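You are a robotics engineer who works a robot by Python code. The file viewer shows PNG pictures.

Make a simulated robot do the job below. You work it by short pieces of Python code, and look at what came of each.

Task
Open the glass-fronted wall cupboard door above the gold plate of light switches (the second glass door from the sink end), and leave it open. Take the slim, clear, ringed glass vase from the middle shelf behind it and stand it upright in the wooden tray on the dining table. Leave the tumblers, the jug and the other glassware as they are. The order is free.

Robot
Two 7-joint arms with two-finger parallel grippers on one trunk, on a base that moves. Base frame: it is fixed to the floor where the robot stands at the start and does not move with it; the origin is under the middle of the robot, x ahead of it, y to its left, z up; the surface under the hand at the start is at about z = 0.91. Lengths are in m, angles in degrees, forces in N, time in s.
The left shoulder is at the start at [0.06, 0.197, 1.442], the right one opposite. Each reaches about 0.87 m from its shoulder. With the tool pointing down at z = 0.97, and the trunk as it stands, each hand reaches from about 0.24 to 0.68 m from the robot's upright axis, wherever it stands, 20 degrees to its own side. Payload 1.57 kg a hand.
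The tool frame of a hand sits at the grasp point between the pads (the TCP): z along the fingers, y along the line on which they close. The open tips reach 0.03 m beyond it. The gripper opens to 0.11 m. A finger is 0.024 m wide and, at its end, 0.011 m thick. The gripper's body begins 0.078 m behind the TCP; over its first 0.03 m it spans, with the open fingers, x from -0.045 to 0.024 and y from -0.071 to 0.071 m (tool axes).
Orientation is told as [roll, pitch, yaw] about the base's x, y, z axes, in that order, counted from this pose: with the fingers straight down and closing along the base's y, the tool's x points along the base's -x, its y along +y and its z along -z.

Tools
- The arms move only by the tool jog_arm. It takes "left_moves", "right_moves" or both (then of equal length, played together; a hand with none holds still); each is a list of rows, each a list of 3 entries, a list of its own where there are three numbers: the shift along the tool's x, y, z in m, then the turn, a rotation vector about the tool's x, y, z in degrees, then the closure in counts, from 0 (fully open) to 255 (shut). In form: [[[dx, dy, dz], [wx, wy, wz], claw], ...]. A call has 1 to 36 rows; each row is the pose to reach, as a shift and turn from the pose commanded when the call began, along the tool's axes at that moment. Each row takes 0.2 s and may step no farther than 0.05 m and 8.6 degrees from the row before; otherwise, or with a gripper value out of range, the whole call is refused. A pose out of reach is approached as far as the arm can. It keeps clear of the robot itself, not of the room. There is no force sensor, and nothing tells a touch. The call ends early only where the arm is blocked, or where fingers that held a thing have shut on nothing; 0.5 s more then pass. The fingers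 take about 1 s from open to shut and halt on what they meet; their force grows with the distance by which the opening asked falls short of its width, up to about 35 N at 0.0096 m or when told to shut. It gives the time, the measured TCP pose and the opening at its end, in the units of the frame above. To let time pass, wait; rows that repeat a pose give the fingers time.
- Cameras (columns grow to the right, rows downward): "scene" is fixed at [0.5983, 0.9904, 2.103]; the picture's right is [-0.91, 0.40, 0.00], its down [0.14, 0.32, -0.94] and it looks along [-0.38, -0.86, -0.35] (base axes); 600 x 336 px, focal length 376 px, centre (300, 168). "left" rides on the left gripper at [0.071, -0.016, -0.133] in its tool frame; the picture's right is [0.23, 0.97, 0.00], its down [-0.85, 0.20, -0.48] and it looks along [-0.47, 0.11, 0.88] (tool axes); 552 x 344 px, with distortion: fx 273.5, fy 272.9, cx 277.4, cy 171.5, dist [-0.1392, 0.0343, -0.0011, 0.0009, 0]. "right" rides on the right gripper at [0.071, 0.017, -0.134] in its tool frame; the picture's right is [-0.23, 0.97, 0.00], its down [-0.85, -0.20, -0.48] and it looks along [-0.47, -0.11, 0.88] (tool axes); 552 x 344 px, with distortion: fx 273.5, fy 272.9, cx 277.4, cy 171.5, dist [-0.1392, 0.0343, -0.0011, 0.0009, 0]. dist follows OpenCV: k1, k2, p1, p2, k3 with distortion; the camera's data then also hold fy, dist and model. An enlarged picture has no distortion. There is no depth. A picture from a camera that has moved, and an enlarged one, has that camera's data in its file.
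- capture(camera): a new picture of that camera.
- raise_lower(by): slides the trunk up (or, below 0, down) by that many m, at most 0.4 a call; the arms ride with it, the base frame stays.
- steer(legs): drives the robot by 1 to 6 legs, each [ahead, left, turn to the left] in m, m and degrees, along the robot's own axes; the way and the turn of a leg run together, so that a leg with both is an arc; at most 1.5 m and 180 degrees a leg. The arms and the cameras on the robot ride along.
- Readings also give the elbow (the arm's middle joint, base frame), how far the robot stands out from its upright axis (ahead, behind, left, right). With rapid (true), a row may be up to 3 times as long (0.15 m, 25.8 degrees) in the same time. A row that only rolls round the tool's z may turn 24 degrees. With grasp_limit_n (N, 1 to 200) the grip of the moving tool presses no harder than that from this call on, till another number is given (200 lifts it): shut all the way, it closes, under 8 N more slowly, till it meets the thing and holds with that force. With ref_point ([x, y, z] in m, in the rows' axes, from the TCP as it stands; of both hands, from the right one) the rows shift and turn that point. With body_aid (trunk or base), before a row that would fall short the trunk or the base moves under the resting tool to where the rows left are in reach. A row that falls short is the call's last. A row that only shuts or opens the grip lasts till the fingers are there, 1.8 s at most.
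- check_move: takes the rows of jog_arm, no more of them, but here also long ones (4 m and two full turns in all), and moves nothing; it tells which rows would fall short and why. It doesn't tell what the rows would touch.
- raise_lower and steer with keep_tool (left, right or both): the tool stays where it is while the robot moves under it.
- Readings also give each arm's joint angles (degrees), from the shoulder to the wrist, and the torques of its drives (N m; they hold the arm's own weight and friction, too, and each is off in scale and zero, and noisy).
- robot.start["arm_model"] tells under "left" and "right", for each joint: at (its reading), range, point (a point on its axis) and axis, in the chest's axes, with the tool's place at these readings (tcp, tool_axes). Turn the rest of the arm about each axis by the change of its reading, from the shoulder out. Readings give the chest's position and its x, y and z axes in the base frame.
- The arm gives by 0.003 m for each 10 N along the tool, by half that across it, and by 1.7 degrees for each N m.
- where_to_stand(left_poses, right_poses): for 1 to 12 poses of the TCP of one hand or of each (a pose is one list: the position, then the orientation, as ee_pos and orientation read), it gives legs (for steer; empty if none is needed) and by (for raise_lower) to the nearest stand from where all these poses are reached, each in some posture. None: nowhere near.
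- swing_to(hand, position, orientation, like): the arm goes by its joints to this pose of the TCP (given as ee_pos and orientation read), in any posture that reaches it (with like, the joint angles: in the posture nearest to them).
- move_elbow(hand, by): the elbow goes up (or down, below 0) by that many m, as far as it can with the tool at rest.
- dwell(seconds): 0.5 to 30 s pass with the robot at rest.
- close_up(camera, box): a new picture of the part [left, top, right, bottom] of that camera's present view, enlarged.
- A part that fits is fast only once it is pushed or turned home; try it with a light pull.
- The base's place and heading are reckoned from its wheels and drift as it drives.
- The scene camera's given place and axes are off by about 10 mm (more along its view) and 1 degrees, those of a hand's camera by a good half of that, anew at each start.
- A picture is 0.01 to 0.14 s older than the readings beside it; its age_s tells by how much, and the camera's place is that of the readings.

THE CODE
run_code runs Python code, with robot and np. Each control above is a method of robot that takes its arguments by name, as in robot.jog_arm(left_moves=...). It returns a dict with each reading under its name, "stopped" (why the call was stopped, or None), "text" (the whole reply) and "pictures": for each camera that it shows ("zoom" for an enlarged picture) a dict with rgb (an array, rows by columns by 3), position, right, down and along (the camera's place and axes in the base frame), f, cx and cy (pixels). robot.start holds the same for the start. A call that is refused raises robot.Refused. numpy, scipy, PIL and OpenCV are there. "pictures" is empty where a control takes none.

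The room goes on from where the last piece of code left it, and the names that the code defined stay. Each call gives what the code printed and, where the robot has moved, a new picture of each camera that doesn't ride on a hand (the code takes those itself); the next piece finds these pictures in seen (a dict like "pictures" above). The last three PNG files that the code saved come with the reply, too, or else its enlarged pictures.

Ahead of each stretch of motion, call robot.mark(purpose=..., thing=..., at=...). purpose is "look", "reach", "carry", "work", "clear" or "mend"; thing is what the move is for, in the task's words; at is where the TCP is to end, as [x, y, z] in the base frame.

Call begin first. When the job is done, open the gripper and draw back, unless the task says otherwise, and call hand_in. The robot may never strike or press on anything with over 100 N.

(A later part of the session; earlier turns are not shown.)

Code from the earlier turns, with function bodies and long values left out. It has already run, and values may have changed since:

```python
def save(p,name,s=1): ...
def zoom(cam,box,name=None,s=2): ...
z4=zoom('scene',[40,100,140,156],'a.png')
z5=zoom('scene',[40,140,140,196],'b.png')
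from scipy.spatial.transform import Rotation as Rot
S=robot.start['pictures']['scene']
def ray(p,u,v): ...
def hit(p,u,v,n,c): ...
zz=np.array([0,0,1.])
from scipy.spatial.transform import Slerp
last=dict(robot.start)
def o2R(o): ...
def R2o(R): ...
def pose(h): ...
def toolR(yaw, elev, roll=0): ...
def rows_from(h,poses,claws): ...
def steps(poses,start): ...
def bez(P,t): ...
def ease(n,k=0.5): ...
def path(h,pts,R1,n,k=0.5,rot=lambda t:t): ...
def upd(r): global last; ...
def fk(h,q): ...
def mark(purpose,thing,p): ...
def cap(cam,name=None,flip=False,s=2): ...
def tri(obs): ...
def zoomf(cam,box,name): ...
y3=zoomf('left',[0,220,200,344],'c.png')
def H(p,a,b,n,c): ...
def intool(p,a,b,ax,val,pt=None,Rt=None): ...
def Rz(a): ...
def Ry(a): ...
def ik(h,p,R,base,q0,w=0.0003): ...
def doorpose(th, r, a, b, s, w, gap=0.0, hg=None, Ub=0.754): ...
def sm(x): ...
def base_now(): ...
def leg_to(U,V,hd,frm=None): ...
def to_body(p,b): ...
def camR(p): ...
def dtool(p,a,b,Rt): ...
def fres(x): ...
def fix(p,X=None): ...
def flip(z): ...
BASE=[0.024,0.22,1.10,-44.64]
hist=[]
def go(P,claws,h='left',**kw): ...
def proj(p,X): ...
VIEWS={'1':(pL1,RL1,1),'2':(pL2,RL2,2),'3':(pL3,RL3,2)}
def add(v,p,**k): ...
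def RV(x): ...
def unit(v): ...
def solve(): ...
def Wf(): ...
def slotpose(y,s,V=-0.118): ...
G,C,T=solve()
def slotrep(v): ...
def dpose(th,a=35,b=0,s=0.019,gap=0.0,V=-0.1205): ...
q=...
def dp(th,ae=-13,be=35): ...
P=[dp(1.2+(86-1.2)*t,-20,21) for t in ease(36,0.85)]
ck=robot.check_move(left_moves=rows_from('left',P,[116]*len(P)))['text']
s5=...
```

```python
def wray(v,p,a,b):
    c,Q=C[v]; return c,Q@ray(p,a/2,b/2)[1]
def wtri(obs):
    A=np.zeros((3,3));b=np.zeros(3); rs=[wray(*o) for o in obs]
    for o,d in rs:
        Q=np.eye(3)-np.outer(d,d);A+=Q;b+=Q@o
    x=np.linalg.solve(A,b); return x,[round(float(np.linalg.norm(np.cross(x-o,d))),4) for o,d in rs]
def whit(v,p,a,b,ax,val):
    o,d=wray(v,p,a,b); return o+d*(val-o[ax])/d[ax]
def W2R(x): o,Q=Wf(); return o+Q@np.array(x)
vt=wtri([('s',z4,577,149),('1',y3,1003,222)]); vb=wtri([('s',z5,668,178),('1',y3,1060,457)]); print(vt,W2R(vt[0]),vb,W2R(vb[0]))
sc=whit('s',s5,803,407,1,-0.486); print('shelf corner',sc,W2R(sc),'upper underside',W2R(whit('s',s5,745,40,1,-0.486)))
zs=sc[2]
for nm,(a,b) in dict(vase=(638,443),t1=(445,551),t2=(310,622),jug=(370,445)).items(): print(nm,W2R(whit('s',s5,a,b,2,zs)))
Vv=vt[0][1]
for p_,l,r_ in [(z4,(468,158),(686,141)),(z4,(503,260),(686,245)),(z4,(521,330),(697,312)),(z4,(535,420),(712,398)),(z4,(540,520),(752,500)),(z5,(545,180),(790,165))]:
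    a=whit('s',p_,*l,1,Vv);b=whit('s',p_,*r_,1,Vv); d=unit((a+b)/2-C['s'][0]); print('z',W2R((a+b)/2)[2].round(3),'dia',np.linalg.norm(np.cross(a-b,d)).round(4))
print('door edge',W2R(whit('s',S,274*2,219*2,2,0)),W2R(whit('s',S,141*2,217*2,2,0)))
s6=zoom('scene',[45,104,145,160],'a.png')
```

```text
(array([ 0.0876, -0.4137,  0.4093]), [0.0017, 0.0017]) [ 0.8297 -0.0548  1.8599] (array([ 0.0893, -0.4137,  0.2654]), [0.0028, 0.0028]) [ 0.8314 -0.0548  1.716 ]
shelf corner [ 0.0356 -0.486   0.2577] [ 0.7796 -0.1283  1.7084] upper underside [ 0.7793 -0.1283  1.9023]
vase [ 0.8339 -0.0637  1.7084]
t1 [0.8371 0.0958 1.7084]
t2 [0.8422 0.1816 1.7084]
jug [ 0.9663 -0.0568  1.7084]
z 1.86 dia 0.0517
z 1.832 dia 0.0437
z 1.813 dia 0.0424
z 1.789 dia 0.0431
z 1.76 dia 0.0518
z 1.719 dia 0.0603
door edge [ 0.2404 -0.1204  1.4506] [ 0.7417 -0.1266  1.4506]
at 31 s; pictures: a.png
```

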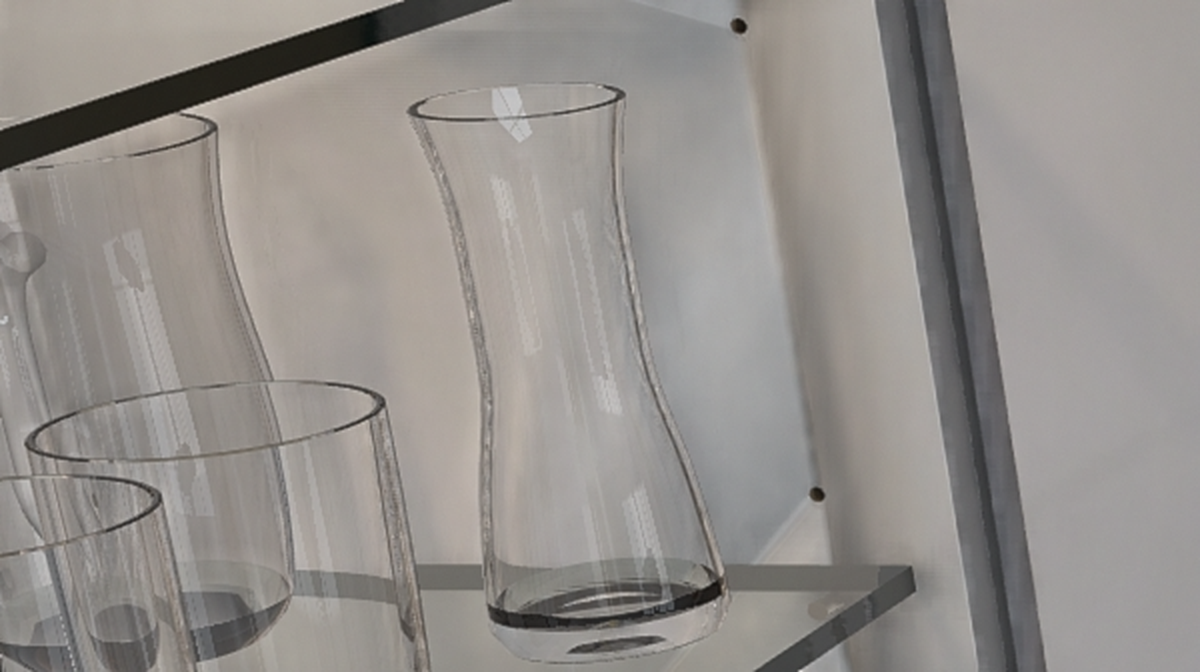

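```python
VASE=np.array([0.831,-0.056,1.806]); UP=0.385
def leave_path(yaw,el,back=0.17,n=30):
    p0,R0_=pose('left'); Rg=toolR(yaw,el,180); pg=VASE-Rg[:,2]*0.005-[0,0,UP]; pp=pg-Rg[:,2]*back
    P=[(p0+np.array([-0.2*d,0.3*d,-d]),R0_) for d in (0.006,0.02,0.038)]
    ps=P[-1][0]; sl=Slerp([0,1],Rot.from_matrix([R0_,Rg]))
    for t in np.arange(1,n+1)/n:
        t2=t+0.5*t*t*(1-t)
        P.append((bez([ps,ps+[-0.01,0.06,-0.10],[0.52,0.10,1.36],pp-Rg[:,2]*0.05,pp],t2),sl(0.6*t+0.4*sm(t)).as_matrix()))
    return P,pg,Rg
for yaw,el in [(-24,-8),(-20,-8),(-28,-8),(-24,-12)]:
    P,pg,Rg=leave_path(yaw,el)
    PP=P+[(pg,Rg),(pg+[0,0,0.015],Rg)]
    print(yaw,el,steps(P,pose('left')),robot.check_move(left_moves=rows_from('left',PP,[116]*len(PP)))['text'][:300])
    q=np.array(last['left_joint angles'],float)
    for i,(p_,R_) in enumerate(PP):
        q,e,pts=ik('left',p_,R_,BASE,q)
        if (yaw,el)==(-24,-8) and i%3==2 or i>=len(PP)-3: print(i+1,p_,R_[:,2].round(2),q.round(),round(e,3),pts[3].round(2))
```

```text
-24 -8 (np.float64(0.019829609661077864), np.float64(6.076084572448277)) left hand would fall short: row 24, 25, 26, 27, 28, 29, 30, 31, 32, 33, 34 (row 24: joint 1, 7 at its end (1 is at the shoulder); short by 0.012 m and 5.0 degrees; another posture of the arm reaches the last pose; with body_aid the robot looks for a place from which the rows are in reach)
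3 [ 0.3557 -0.1229  1.4027] [ 0.34 -0.34  0.88] [ -24.   18.   12.  118.   14. -111.  -74.] 0.0 [0.24 0.2  1.39]
6 [ 0.3625 -0.0926  1.3706] [ 0.33 -0.44  0.83] [ -22.   13.    9.  131.   11. -112.  -78.] 0.0 [0.24 0.22 1.4 ]
9 [ 0.3891 -0.0543  1.3554] [ 0.33 -0.57  0.76] [ -18.    4.    4.  142.    4. -105.  -82.] 0.0 [0.23 0.27 1.41]
12 [ 0.4304 -0.0165  1.3559] [ 0.36 -0.68  0.64] [-10.  -7.  -3. 147.  -9. -90. -86.] 0.003 [0.2  0.33 1.41]
15 [0.4797 0.0138 1.3685] [ 0.41 -0.77  0.49] [ -2. -17. -10. 144. -25. -70. -87.] 0.0 [0.17 0.37 1.41]
18 [0.5299 0.0322 1.3881] [ 0.5  -0.81  0.32] [ 20. -18.  -0. 134. -40. -56. -82.] 0.05 [0.15 0.35 1.41]
21 [0.5755 0.0385 1.4092] [ 0.59 -0.79  0.16] [ 23. -18.   0. 122. -55. -38. -79.] 0.006 [0.15 0.35 1.41]
24 [0.613  0.0355 1.4273] [ 0.7  -0.72  0.03] [ 23. -15.   3. 110. -73. -23. -73.] 0.0 [0.16 0.34 1.41]
27 [0.6412 0.0279 1.4395] [ 0.79 -0.62 -0.06] [  32.  -11.   15.   99. -111.  -12.  -45.] 0.0 [0.18 0.32 1.41]
30 [0.6606 0.02   1.445 ] [ 0.86 -0.5  -0.12] [  72.  -11.   53.   92. -149.  -13.  -12.] 0.0 [0.18 0.28 1.41]
33 [0.6727 0.0145 1.4454] [ 0.9  -0.4  -0.14] [  97.  -18.   72.   87. -157.  -16.   -6.] 0.0 [0.18 0.24 1.4 ]
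34 [ 0.8265 -0.054   1.4217] [ 0.9  -0.4  -0.14] [ 129.  -18.  106.   85. -144.   -5.  -19.] 1.076 [0.23 0.21 1.39]
35 [ 0.8265 -0.054   1.4367] [ 0.9  -0.4  -0.14] [ 129.  -18.  105.   83. -147.   -7.  -16.] 1.096 [0.23 0.22 1.39]
-20 -8 (np.float64(0.019330533427560144), np.float64(6.1530551236853155)) left hand would fall short: row 12, 16, 17, 18, 19, 20, 21, 22, 23, 24, 25, 26, 27, 28, 29, 30, 31, 32, 33 (row 12: joint 4 at its end (1 is at the shoulder); short by 0.009 m and 3.0 degrees; another posture of the arm reaches the last pose; with body_aid the robot looks for a place from which the 
33 [0.6682 0.0033 1.4454] [ 0.93 -0.34 -0.14] [  99.  -18.   76.   85. -164.  -17.    2.] 0.169 [0.18 0.23 1.4 ]
34 [ 0.8263 -0.0543  1.4217] [ 0.93 -0.34 -0.14] [ 129.  -18.  106.   85. -164.   -5.    1.] 1.087 [0.23 0.21 1.39]
35 [ 0.8263 -0.0543  1.4367] [ 0.93 -0.34 -0.14] [ 129.  -18.  106.   83. -164.   -7.    1.] 1.106 [0.23 0.21 1.39]
-28 -8 (np.float64(0.020360683075704104), np.float64(6.000186892323469)) every row is in reach
33 [0.678  0.0254 1.4454] [ 0.87 -0.46 -0.14] [  82.   -9.   63.   88. -164.  -14.   -8.] 0.0 [0.19 0.28 1.41]
34 [ 0.8266 -0.0537  1.4217] [ 0.87 -0.46 -0.14] [  39.   48.   81.   43.  -95.   41. -143.] 0.002 [0.43 0.26 1.31]
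35 [ 0.8266 -0.0537  1.4367] [ 0.87 -0.46 -0.14] [  34.   48.   82.   36.  -93.   43. -149.] 0.0 [0.43 0.25 1.3 ]
-24 -12 (np.float64(0.020038395050119368), np.float64(6.088097811928292)) left hand would fall short: row 23 (row 23: joint 1 at its end (1 is at the shoulder); short by 0.005 m and 2.0 degrees; the last pose is in reach with the trunk moved by 0.1 m; with body_aid the robot looks for a place from which the rows are in reach)
33 [0.6746 0.0136 1.4574] [ 0.89 -0.4  -0.21] [ 104.  -16.   80.   79. -164.  -26.   -0.] 0.0 [0.19 0.24 1.4 ]
34 [ 0.8265 -0.054   1.422 ] [ 0.89 -0.4  -0.21] [ 129.  -18.  105.   83. -152.  -10.  -11.] 1.116 [0.23 0.21 1.39]
35 [ 0.8265 -0.054   1.437 ] [ 0.89 -0.4  -0.21] [ 129.  -18.  105.   82. -153.  -11.  -10.] 1.139 [0.23 0.22 1.39]
at 31 s; pictures: scene
```

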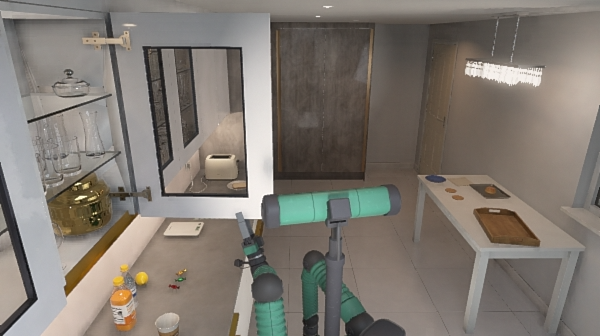

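```python
q=np.array(hist[-2][1]['left_joint angles'],float)
for t in ease(36,0.85):
    q,e,pts=ik('left',*dp(1.2+84.8*t,-20,21),BASE,q)
print('min-norm',q.round(),last['left_joint angles'])
def fkr(q,base=None):
    base=BASE if base is None else base
    a,b,pts,_=fk('left',q); Rb=Rz(base[3]); return Rb@a+base[:3],Rb@b
p0,R0_=pose('left')
Pd=[(p0+np.array([0.0*d,0.3*d,-d]),R0_) for d in (0.006,0.02,0.04)]
qs,_,_=ik('left',*Pd[-1],BASE,np.array(last['left_joint angles'],float))
Rg=toolR(-22,-8,180); pg=VASE-Rg[:,2]*0.005-[0,0,UP]; pp=pg-Rg[:,2]*0.16
cand={}
for nm,like in dict(neg=[60,30,60,85,100,-40,50],pos=[60,30,60,85,-80,40,-130],pos2=[30,15,25,85,-45,30,-140]).items():
    qe,e,pts=ik('left',pp,Rg,BASE,np.array(like,float)); print(nm,qe.round(),e,pts[3])
    P=Pd+[fkr(qs+(qe-qs)*t) for t in ease(33,0.15)]
    PP=P+[(pp+(pg-pp)*t,Rg) for t in (.25,.5,.75,1)]
    cand[nm]=P
    print(steps(P,pose('left')),robot.check_move(left_moves=rows_from('left',P[1:]+PP[-1:],[116]*36))['text'][:300])
    q=qs
    for i,(p_,R_) in enumerate(PP):
        q,e,pts=ik('left',p_,R_,BASE,q)
        if i%4==3: print(i+1,p_,R_[:,2].round(2),R_[:,0].round(2),q.round(),round(e,3),pts[3].round(2))
```

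```text
min-norm [ -25.   16.    9.  112.   14. -103.  -74.] [-23.2, 15.1, 11.8, 113.4, 13.1, -103.8, -74.9]
neg [ 84.  15.  98.  84.  98. -38.  67.] 0.0004667201819507766 [0.285  0.3441 1.4019]
(np.float64(0.020880613017821115), np.float64(7.69298461761129)) left hand would fall short: row 31, 32, 33, 34, 35, 36 (row 31: the arm would meet the robot's body; short by 0.001 m and 19.0 degrees; another posture of the arm reaches the last pose; with body_aid the robot looks for a place from which the rows are in reach)
4 [ 0.3817 -0.122   1.4013] [ 0.39 -0.33  0.86] [ 0.92  0.05 -0.4 ] [ -22.   18.   12.  117.   16. -109.  -69.] 0.0 [0.25 0.2  1.39]
8 [ 0.4579 -0.1124  1.3997] [ 0.6  -0.28  0.75] [ 0.76 -0.11 -0.64] [ -16.   17.   15.  113.   27. -100.  -52.] 0.0 [0.26 0.21 1.39]
12 [ 0.5314 -0.0909  1.3918] [ 0.78 -0.2   0.59] [ 0.51 -0.35 -0.79] [ -9.  16.  17. 109.  38. -90. -33.] 0.0 [0.26 0.22 1.39]
16 [ 0.5935 -0.0627  1.3796] [ 0.91 -0.12  0.4 ] [ 0.23 -0.65 -0.72] [ -3.  14.  19. 105.  50. -78. -15.] 0.0 [0.26 0.24 1.4 ]
20 [ 0.6391 -0.0355  1.3687] [ 0.98 -0.08  0.19] [ 0.01 -0.91 -0.42] [  2.  11.  20. 101.  63. -66.   4.] 0.0 [0.26 0.25 1.4 ]
24 [ 0.6676 -0.0151  1.3661] [ 1.   -0.09  0.01] [-0.09 -0.99  0.06] [  7.   8.  20.  96.  76. -54.  21.] 0.0 [0.26 0.27 1.4 ]
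28 [ 0.6816 -0.0034  1.3775] [ 0.98 -0.16 -0.11] [-0.07 -0.84  0.54] [ 12.   5.  19.  92.  90. -42.  36.] 0.0 [0.25 0.28 1.41]
32 [0.6846 0.0021 1.4045] [ 0.95 -0.26 -0.16] [ 0.02 -0.48  0.88] [ 15.   3.  17.  88. 106. -32.  48.] 0.0 [0.24 0.29 1.41]
36 [0.6795 0.0052 1.444 ] [ 0.92 -0.37 -0.14] [ 0.13 -0.05  0.99] [ 18.   0.  15.  84. 124. -24.  56.] 0.0 [0.23 0.3  1.41]
40 [ 0.8264 -0.0541  1.4217] [ 0.92 -0.37 -0.14] [ 0.13 -0.05  0.99] [ 18.  35.  21.  41. 129. -30.  38.] 0.0 [0.38 0.22 1.34]
pos [  84.   15.   98.   84.  -82.   38. -113.] 0.00046659914724233296 [0.285  0.3441 1.4019]
(np.float64(0.030217198560353677), np.float64(6.028640198889577)) every row is in reach
4 [ 0.3664 -0.136   1.4018] [ 0.33 -0.39  0.86] [ 0.94  0.08 -0.32] [ -23.   18.   11.  117.   11. -107.  -73.] 0.0 [0.25 0.2  1.39]
8 [ 0.3736 -0.1874  1.404 ] [ 0.25 -0.59  0.77] [ 0.97  0.09 -0.24] [-21.  17.   8. 113.   3. -90. -75.] 0.0 [0.25 0.21 1.39]
12 [ 0.3777 -0.2275  1.4008] [ 0.15 -0.76  0.63] [ 0.99  0.12 -0.09] [-20.  15.   5. 109.  -8. -74. -76.] 0.0 [0.25 0.22 1.39]
16 [ 0.3902 -0.2508  1.3902] [ 0.07 -0.89  0.44] [0.98 0.15 0.14] [-18.  13.   2. 105. -22. -57. -77.] 0.0 [0.25 0.23 1.4 ]
20 [ 0.4235 -0.2529  1.3751] [ 0.09 -0.97  0.22] [0.9  0.17 0.4 ] [-16.  10.  -2. 101. -38. -42. -78.] 0.0 [0.25 0.24 1.4 ]
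24 [ 0.4823 -0.2293  1.3649] [ 0.23 -0.97  0.  ] [0.73 0.18 0.66] [-14.   8.  -4.  96. -59. -26. -75.] 0.0 [0.25 0.26 1.4 ]
28 [ 0.5578 -0.1761  1.3711] [ 0.47 -0.87 -0.14] [0.51 0.14 0.85] [-13.   5.  -8.  92. -95. -12. -55.] 0.0 [0.24 0.27 1.41]
32 [ 0.6303 -0.0946  1.3989] [ 0.73 -0.66 -0.18] [0.29 0.06 0.95] [ -64.    6.  -68.   88. -164.  -11.    3.] 0.001 [0.22 0.27 1.41]
36 [0.6795 0.0052 1.444 ] [ 0.92 -0.37 -0.14] [ 0.13 -0.05  0.99] [ -76.   19. -100.   84. -164.  -17.    3.] 0.0 [0.18 0.22 1.4 ]
40 [ 0.8264 -0.0541  1.4217] [ 0.92 -0.37 -0.14] [ 0.13 -0.05  0.99] [ -12.   41.  -58.   41. -141.  -28.   -2.] 0.0 [0.35 0.16 1.32]
pos2 [  29.    0.   26.   84.  -56.   24. -124.] 0.0002211819393194198 [0.2301 0.2989 1.4115]
(np.float64(0.024609688851226736), np.float64(5.674383556885741)) every row is in reach
4 [ 0.3677 -0.1321  1.4049] [ 0.33 -0.38  0.87] [ 0.94  0.1  -0.32] [ -23.   18.   11.  117.   12. -108.  -74.] 0.0 [0.25 0.2  1.39]
8 [ 0.3844 -0.1697  1.4197] [ 0.28 -0.53  0.8 ] [ 0.96  0.18 -0.21] [-21.  16.   8. 113.   5. -92. -79.] 0.0 [0.25 0.21 1.39]
12 [ 0.4025 -0.2013  1.4281] [ 0.22 -0.69  0.69] [ 0.96  0.27 -0.04] [-20.  13.   4. 109.  -4. -76. -84.] 0.0 [0.25 0.23 1.4 ]
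16 [ 0.4285 -0.2214  1.4276] [ 0.2  -0.82  0.54] [0.92 0.35 0.19] [-18.  11.   0. 105. -13. -60. -90.] 0.0 [0.25 0.24 1.4 ]
20 [ 0.4682 -0.2238  1.4199] [ 0.25 -0.9   0.35] [0.8  0.4  0.45] [-16.   9.  -3. 101. -23. -42. -95.] 0.0 [0.24 0.25 1.4 ]
24 [ 0.5226 -0.2024  1.4114] [ 0.39 -0.91  0.15] [0.62 0.38 0.69] [ -14.    6.   -6.   96.  -34.  -25. -100.] 0.0 [0.24 0.27 1.41]
28 [ 0.5845 -0.1541  1.4101] [ 0.58 -0.82 -0.01] [0.41 0.28 0.87] [ -11.    4.   -7.   92.  -49.   -8. -101.] 0.0 [0.24 0.28 1.41]
32 [ 0.6409 -0.0817  1.421 ] [ 0.77 -0.63 -0.11] [0.23 0.12 0.97] [  19.    2.   21.   88.  -47.    9. -119.] 0.0 [0.24 0.29 1.41]
36 [0.6795 0.0052 1.444 ] [ 0.92 -0.37 -0.14] [ 0.13 -0.05  0.99] [  21.    0.   18.   84.  -56.   24. -124.] 0.0 [0.23 0.3  1.41]
40 [ 0.8264 -0.0541  1.4217] [ 0.92 -0.37 -0.14] [ 0.13 -0.05  0.99] [  19.   35.   23.   41.  -54.   31. -141.] 0.0 [0.38 0.22 1.34]
at 31 s; pictures: scene
```

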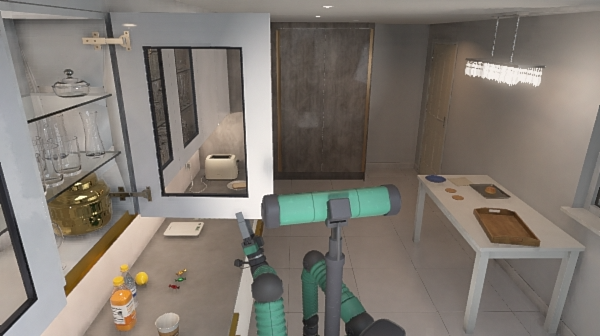

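```python
def rows_from(h,poses,claws):
    p0,R0_=pose(h); rows=[]; prev=np.zeros(3)
    for (p,R),c in zip(poses,claws):
        w=Rot.from_matrix(R0_.T@R).as_rotvec(degrees=True); n=np.linalg.norm(w)
        if n>1:
            w2=w*(1-360/n)
            if np.linalg.norm(w2-prev)<np.linalg.norm(w-prev): w=w2
        prev=w; rows.append([list(map(float,R0_.T@(p-p0))),list(map(float,w)),int(round(c))])
    return rows
def handpts(w):
    def box(x,y,z): return np.array(np.meshgrid(np.linspace(*x,4),np.linspace(*y,7),np.linspace(*z,5))).reshape(3,-1).T
    return np.vstack([box((-.012,.012),(s*w/2,s*(w/2+.016)),(-.078,.03)) for s in(1,-1)]+[box((-.05,.026),(-.073,.073),(-.13,-.078)),box((.065,.12),(-.045,.005),(-.19,-.13)),box((-.045,.045),(-.045,.045),(-.29,-.13))])
def dbox(X,lo,hi): return np.linalg.norm(np.maximum(0,np.maximum(np.array(lo)-X,X-np.array(hi))),axis=1).min()
pp=pg-Rg[:,2]*0.17
Pd=[(p0+np.array([0.0,0.25*d,-d]),R0_) for d in (0.007,0.023,0.043)]
ps=Pd[-1][0]
P=Pd+[(bez([ps,ps+[0.03,0.03,-0.075],[0.56,0.02,1.34],pp-Rg[:,2]*0.04-[0,0,0.03],pp],t),R_) for t,(_,R_) in zip(np.arange(1,34)/33,cand['neg'][3:])]
P[-1]=(pp,Rg)
claws=116+(70-116)*sm((np.arange(36)-14)/18)
print(steps(P,pose('left')),robot.check_move(left_moves=rows_from('left',P[2:]+[(pg,Rg),(pg+[0,0,.015],Rg)],[116]*36))['text'][:300])
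q=qs
for i,(p_,R_) in enumerate(P):
    q,e,pts=ik('left',p_,R_,BASE,q); X=p_+handpts(0.11*(1-claws[i]/255))@R_.T
    if i%2: print(i+1,p_,q.round(),'door %.3f cupboard %.3f'%(dbox(X,[.24,-.147,1.45],[.745,-.12,2.3]),dbox(X,[.76,-1,1.435],[1.1,1,2.3])),'low %.2f'%X[:,2].min())
```

```text
(np.float64(0.02061552812808832), np.float64(7.69298461761129)) every row is in reach
2 [ 0.3633 -0.1286  1.4177] [ -23.   17.   12.  116.   13. -108.  -74.] door 0.008 cupboard 0.369 low 1.13
4 [ 0.3676 -0.1195  1.3891] [ -23.   19.   13.  119.   17. -112.  -70.] door 0.027 cupboard 0.366 low 1.11
6 [ 0.3803 -0.1091  1.3749] [ -22.   19.   16.  121.   24. -113.  -63.] door 0.048 cupboard 0.348 low 1.10
8 [ 0.3972 -0.0964  1.3645] [ -20.   17.   20.  122.   31. -112.  -54.] door 0.060 cupboard 0.327 low 1.11
10 [ 0.4175 -0.0824  1.3577] [ -18.   15.   22.  122.   39. -109.  -44.] door 0.063 cupboard 0.306 low 1.13
12 [ 0.44   -0.0677  1.3542] [ -16.   13.   24.  122.   46. -104.  -34.] door 0.061 cupboard 0.285 low 1.14
14 [ 0.4639 -0.053   1.3539] [-13.   9.  25. 121.  53. -98. -24.] door 0.062 cupboard 0.266 low 1.16
16 [ 0.4885 -0.0389  1.3562] [-11.   6.  25. 120.  59. -91. -14.] door 0.069 cupboard 0.246 low 1.18
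18 [ 0.5132 -0.0259  1.3611] [ -9.   3.  23. 117.  65. -83.  -5.] door 0.075 cupboard 0.226 low 1.22
20 [ 0.5373 -0.0144  1.368 ] [ -7.  -0.  22. 114.  71. -75.   3.] door 0.072 cupboard 0.202 low 1.25
22 [ 0.5603 -0.0046  1.3766] [ -5.  -2.  19. 110.  77. -67.  10.] door 0.063 cupboard 0.174 low 1.29
24 [0.5818 0.0032 1.3865] [ -3.  -3.  17. 105.  83. -60.  17.] door 0.022 cupboard 0.147 low 1.31
26 [0.6016 0.0089 1.3972] [ -2.  -4.  14. 101.  90. -53.  24.] door 0.032 cupboard 0.122 low 1.32
28 [0.6195 0.0125 1.4083] [ -0.  -4.  11.  96.  97. -47.  30.] door 0.050 cupboard 0.100 low 1.33
30 [0.6353 0.0141 1.4192] [  1.  -4.   9.  93. 105. -41.  36.] door 0.077 cupboard 0.081 low 1.35
32 [0.6489 0.0139 1.4294] [  3.  -3.   7.  89. 112. -35.  43.] door 0.083 cupboard 0.065 low 1.37
34 [0.6606 0.012  1.4383] [  4.  -2.   5.  87. 119. -30.  49.] door 0.071 cupboard 0.051 low 1.39
36 [0.6703 0.0089 1.4454] [  5.  -2.   3.  86. 124. -25.  56.] door 0.065 cupboard 0.040 low 1.41
at 31 s; pictures: scene
```

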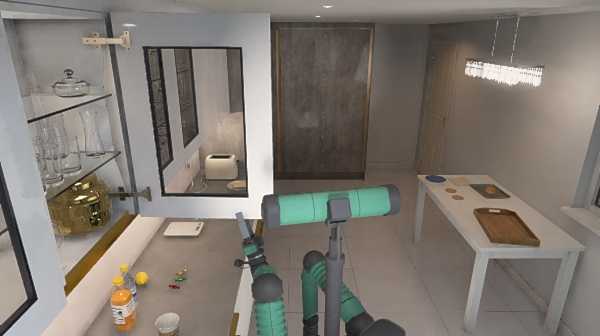

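```python
P=Pd+[(bez([ps,ps+[0.03,0.04,-0.075],[0.56,0.07,1.34],pp-Rg[:,2]*0.04+[0,0.02,-0.03],pp],t),R_) for t,(_,R_) in zip(np.arange(1,34)/33,cand['neg'][3:])]
P[-1]=(pp,Rg)
cl=[dbox(p_+handpts(0.11*(1-c/255))@R_.T,[.24,-.147,1.45],[.745,-.12,2.3]) for (p_,R_),c in zip(P,claws)]
ck=robot.check_move(left_moves=rows_from('left',P[2:]+[(pg,Rg),(pg+[0,0,.015],Rg)],[116]*36))['text']; print(ck,min(cl[5:]),steps(P,pose('left')))
if ck.startswith('every row') and min(cl[5:])>0.035:
    mark('reach','slim clear ringed glass vase',pg+[0,0,UP])
    r=go(P,claws)
    L7=cap('left','l.png'); pL7,RL7=np.array(last['left_ee_pos']),o2R(last['left_orientation'])
    print(last['trunk travel left (down, up)'])
```

```text
every row is in reach 0.0449525832704164 (np.float64(0.02061552812808832), np.float64(7.69298461761129))
stopped: None clock 39.7
left p [0.6726 0.0064 1.4459] z [ 0.9181 -0.3717 -0.1374] x [ 0.1274 -0.0516  0.9905] w 0.0795 
  q [0.1, -1.6, -2.2, 85.9, 123.5, -24.3, 56.8] 
  tq [-1.19, -8.06, -0.18, -7.15, -0.59, 0.53, 0.17] elbow [0.2213 0.3044 1.4152]
right p [ 0.0998 -0.2196  0.6592] z [-0.0012  0.0012 -1.    ] x [-0.714   0.7002  0.0017] w 0.1098 
  q [11.6, 62.5, -0.1, 120.4, -4.4, -2.9, -7.2] 
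  tq [-0.1, -13.26, -0.43, -0.74, 0.1, -0.07, -0.02] elbow [ 0.0885 -0.2031  1.2141]
base [0.0218 0.2213 0.    ] -44.64 chest [0.1106, 0.1931, 1.1012] out [0.664, 0.318, 0.363, 0.332]
[-0.597, 0.393]
at 40 s; pictures: scene, l.png
```

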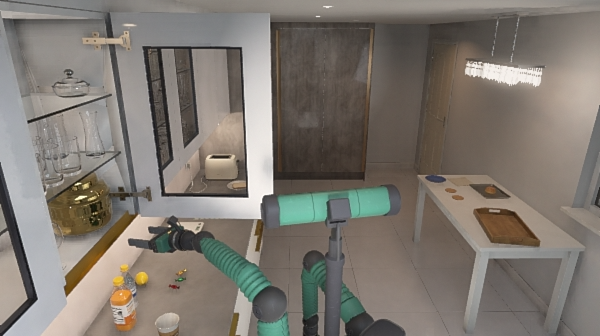

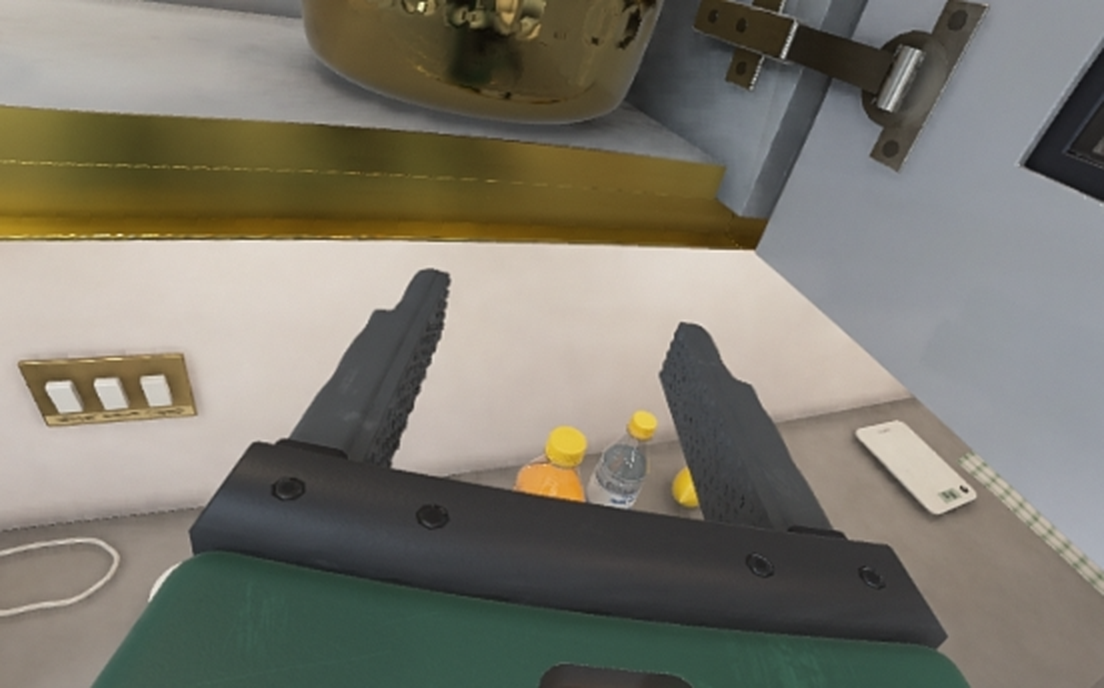

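```python
mark('reach','slim clear ringed glass vase',pg+[0,0,UP])
upd(robot.raise_lower(by=UP))
L8=cap('left','l.png'); pL8,RL8=np.array(last['left_ee_pos']),o2R(last['left_orientation'])
v1=zoom('left',[190,20,440,176],'a.png')
```

```text
stopped: None clock 44.9
left p [0.6748 0.0062 1.8284] z [ 0.9188 -0.3701 -0.1374] x [ 0.1271 -0.0522  0.9905] w 0.0795 
  q [-5.1, -1.6, -7.2, 86.0, 123.0, -24.4, 57.2] 
  tq [-0.45, -7.9, -0.29, -7.37, -0.47, 0.49, 0.06] elbow [0.2244 0.3079 1.7985]
right p [ 0.1013 -0.2192  1.0426] z [-0.0012  0.0012 -1.    ] x [-0.714   0.7002  0.0017] w 0.1098 
  q [11.5, 62.7, -0.2, 120.3, -4.5, -3.0, -7.0] 
  tq [0.32, -13.12, -0.26, -0.56, 0.09, -0.04, -0.08] elbow [ 0.0888 -0.2014  1.5988]
base [0.0218 0.2213 0.    ] -44.64 chest [0.1098, 0.193, 1.4862] out [0.666, 0.318, 0.362, 0.331]
at 45 s; pictures: scene, l.png, a.png
```

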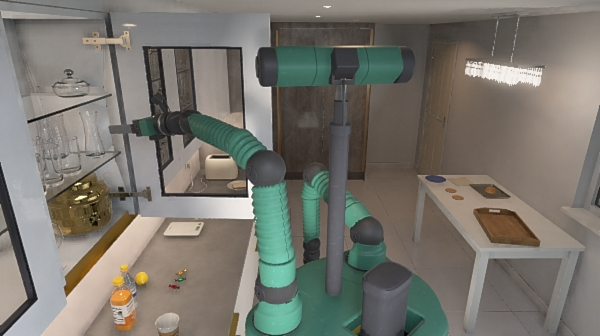

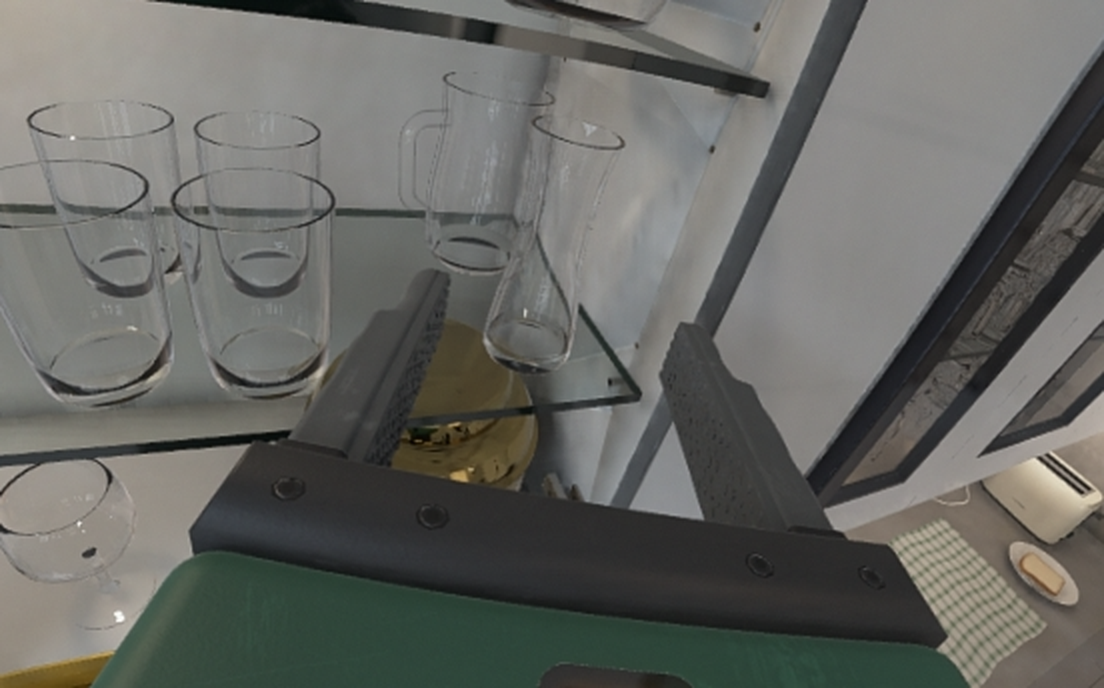

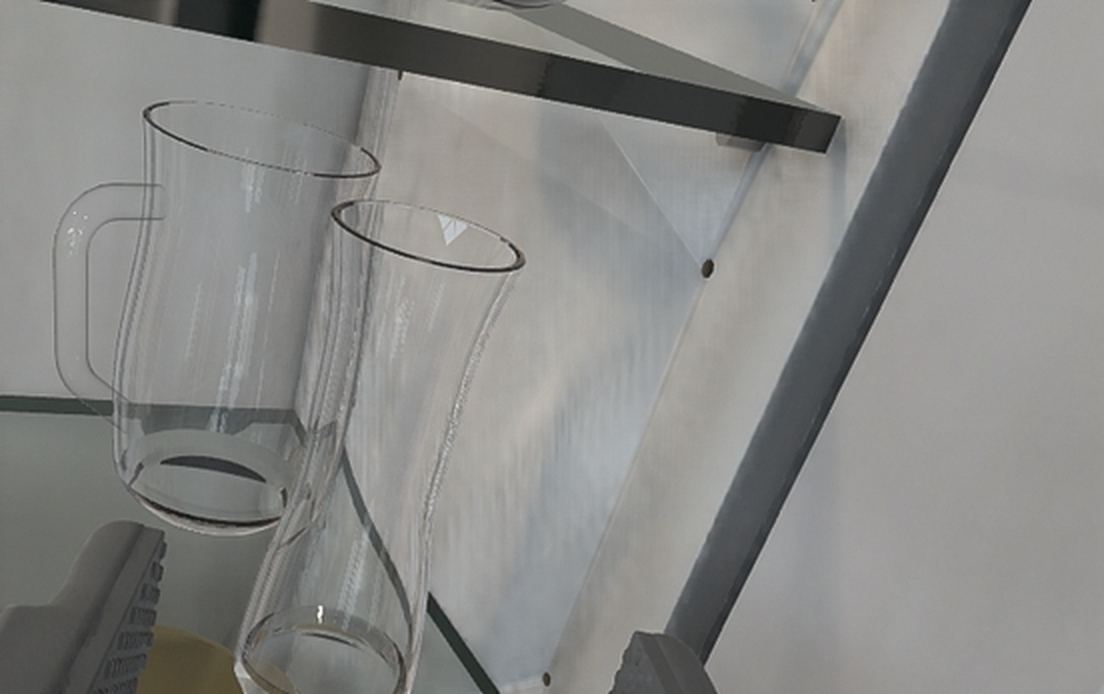

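```python
VIEWS['8']=(pL8,RL8,2)
import io,contextlib
with contextlib.redirect_stdout(io.StringIO()): G,C,T=solve()
for nm,o in dict(top=[('s',s6,516,102),('8',v1,428,236)],top3=[('s',s6,516,102),('8',v1,428,236),('1',y3,1003,222)],base=[('s',s6,607,606),('8',L8,529,346)],
   pin1=[('s',s6,739,26),('8',v1,708,268)],pin2=[('s',s6,817,494),('8',v1,547,679)],shelf=[('s',s6,912,566),('8',L8,642,394)],upper=[('s',s5,745,40),('8',v1,825,153)],
   tumb=[('s',s6,206,420),('8',L8,254,200)],jug=[('s',s5,321,171),('8',v1,262,139)]).items():
    x,e=wtri(o); print(nm,W2R(x),e)
v2=zoom('left',[200,110,330,191],'a.png')
```

```text
top [ 0.8272 -0.0536  1.8596] [0.0009, 0.0009]
top3 [ 0.8292 -0.0544  1.859 ] [0.0017, 0.0009, 0.0016]
base [ 0.8274 -0.0554  1.7171] [0.0019, 0.0019]
pin1 [ 0.7976 -0.1179  1.869 ] [0.0007, 0.0007]
pin2 [ 0.7995 -0.1203  1.733 ] [0.0007, 0.0007]
shelf [ 0.7749 -0.1194  1.7117] [0.0011, 0.0011]
upper [ 0.7738 -0.1175  1.903 ] [0.0009, 0.0009]
tumb [0.8239 0.104  1.8136] [0.0011, 0.0011]
jug [ 0.9528 -0.0455  1.8496] [0.0012, 0.0012]
at 45 s; pictures: a.png
```

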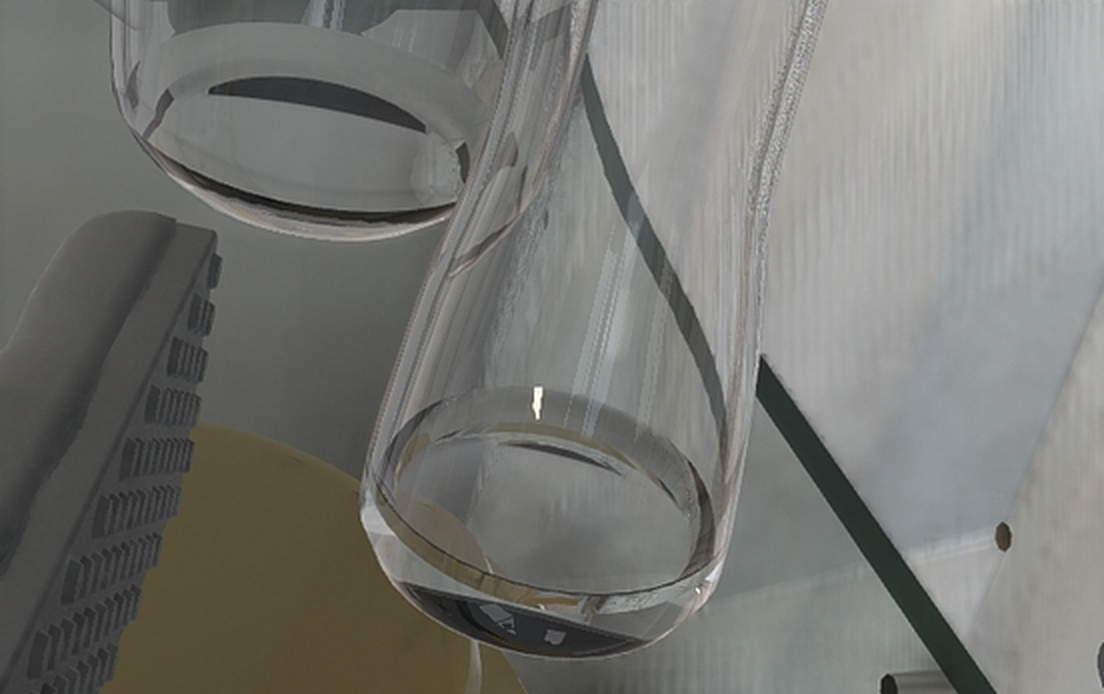

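```python
VASE=np.array([0.8275,-0.054,1.807]); pg=VASE-Rg[:,2]*0.004
P=path('left',[pg],Rg,11,k=0.8)
ck=robot.check_move(left_moves=rows_from('left',P+[(pg+[0,0,.016],Rg)],[95]*12))['text']; print(ck,steps(P,pose('left')))
if ck.startswith('every row'):
    mark('reach','slim clear ringed glass vase',pg)
    r=go(P,[82]+[95]*10)
    L9=cap('left','l.png'); pL9,RL9=np.array(last['left_ee_pos']),o2R(last['left_orientation'])
    s7=zoom('scene',[45,104,145,160],'a.png')
```

```text
every row is in reach (np.float64(0.02051088546865048), np.float64(0.016077258066652854))
stopped: None clock 48.1
left p [ 0.8227 -0.0525  1.8087] z [ 0.9195 -0.3671 -0.1408] x [ 0.1328 -0.0471  0.99  ] w 0.0688 
  q [12.6, 31.8, 7.9, 43.8, 140.5, -27.4, 34.7] 
  tq [-1.24, -15.54, -0.36, -6.69, -0.59, 0.94, 0.16] elbow [0.3626 0.2139 1.7343]
right p [ 0.1015 -0.2206  1.0434] z [-0.0012  0.0012 -1.    ] x [-0.714   0.7002  0.0017] w 0.1098 
  q [11.6, 62.4, -0.2, 120.7, -4.6, -3.1, -7.1] 
  tq [-0.05, -12.58, -0.52, -0.68, 0.08, -0.05, -0.01] elbow [ 0.0871 -0.2015  1.5987]
base [0.0218 0.2213 0.    ] -44.64 chest [0.112, 0.1908, 1.486] out [0.811, 0.317, 0.419, 0.331]
at 48 s; pictures: scene, l.png, a.png
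```

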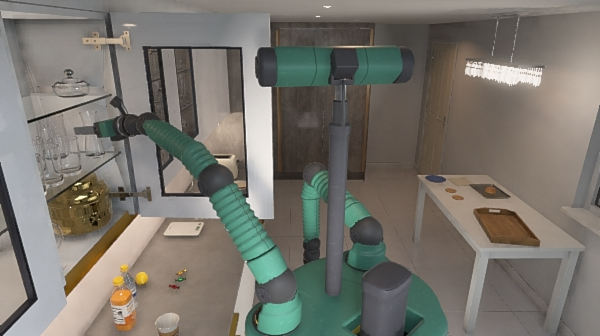

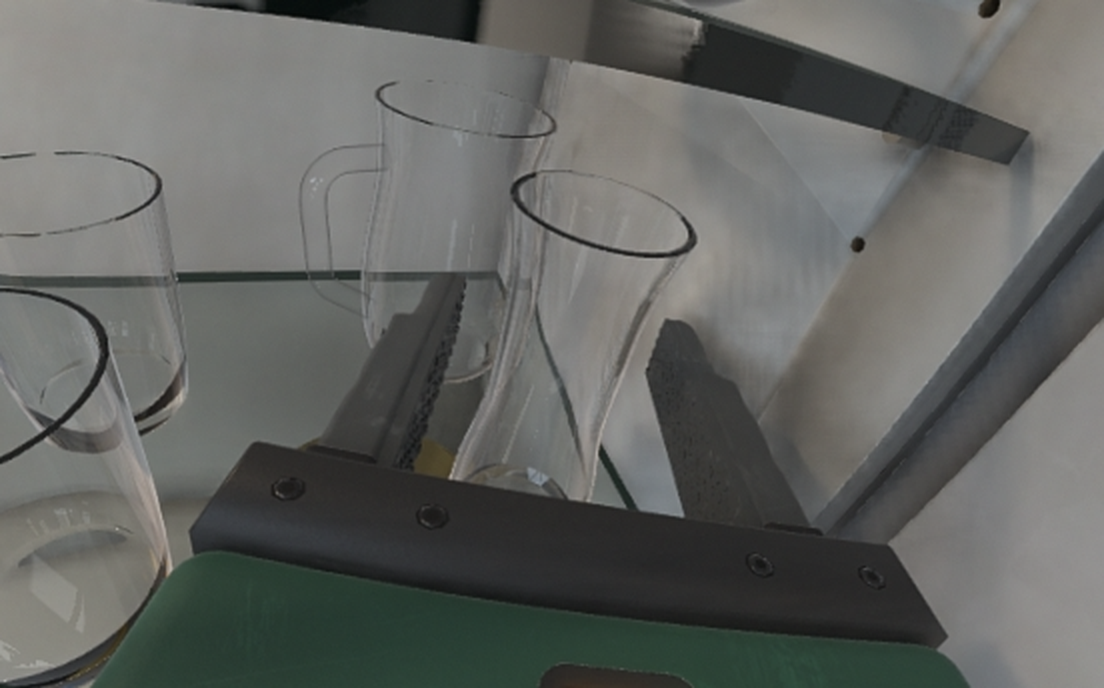

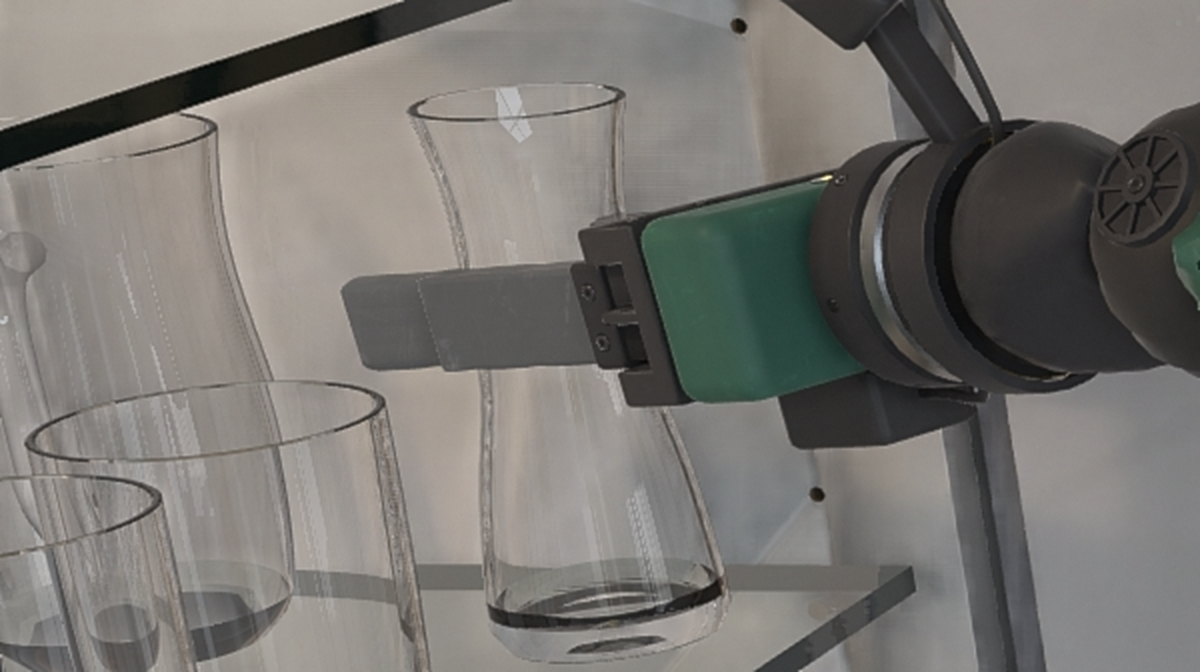

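```python
XC=G['cam']
x=H(fix(L9),604,213,zz,1.8596); p_,R_=pose('left'); off=R_.T@(x-p_); print(x,off)
if abs(off[1])<0.003:
    mark('reach','slim clear ringed glass vase',p_)
    r=go([(p_,R_)],255,grasp_limit_n=15)
    L10=cap('left','l.png'); GRASP=pose('left')
    s8=zoom('scene',[45,104,145,160],'a.png')
```

```text
[ 0.8268 -0.0523  1.8596] [ 0.0509 -0.0014 -0.0035]
stopped: None clock 50.5
left p [ 0.8232 -0.0515  1.8079] z [ 0.9183 -0.37   -0.1409] x [ 0.1311 -0.0515  0.99  ] w 0.0414 
  q [13.0, 31.7, 8.2, 43.9, 140.6, -27.3, 34.2] 
  tq [-0.44, -15.25, -0.05, -6.25, -0.45, 0.67, 0.02] elbow [0.3639 0.2193 1.7324]
right p [ 0.101  -0.2208  1.0434] z [-0.0012  0.0012 -1.    ] x [-0.714   0.7002  0.0017] w 0.1098 
  q [11.6, 62.4, -0.2, 120.7, -4.6, -3.1, -7.1] 
  tq [-0.15, -12.88, -0.46, -0.99, 0.1, -0.01, -0.01] elbow [ 0.0871 -0.2015  1.5987]
base [0.0218 0.2213 0.    ] -44.64 chest [0.1112, 0.1908, 1.4859] out [0.806, 0.317, 0.407, 0.331]
at 51 s; pictures: scene, l.png, a.png
```

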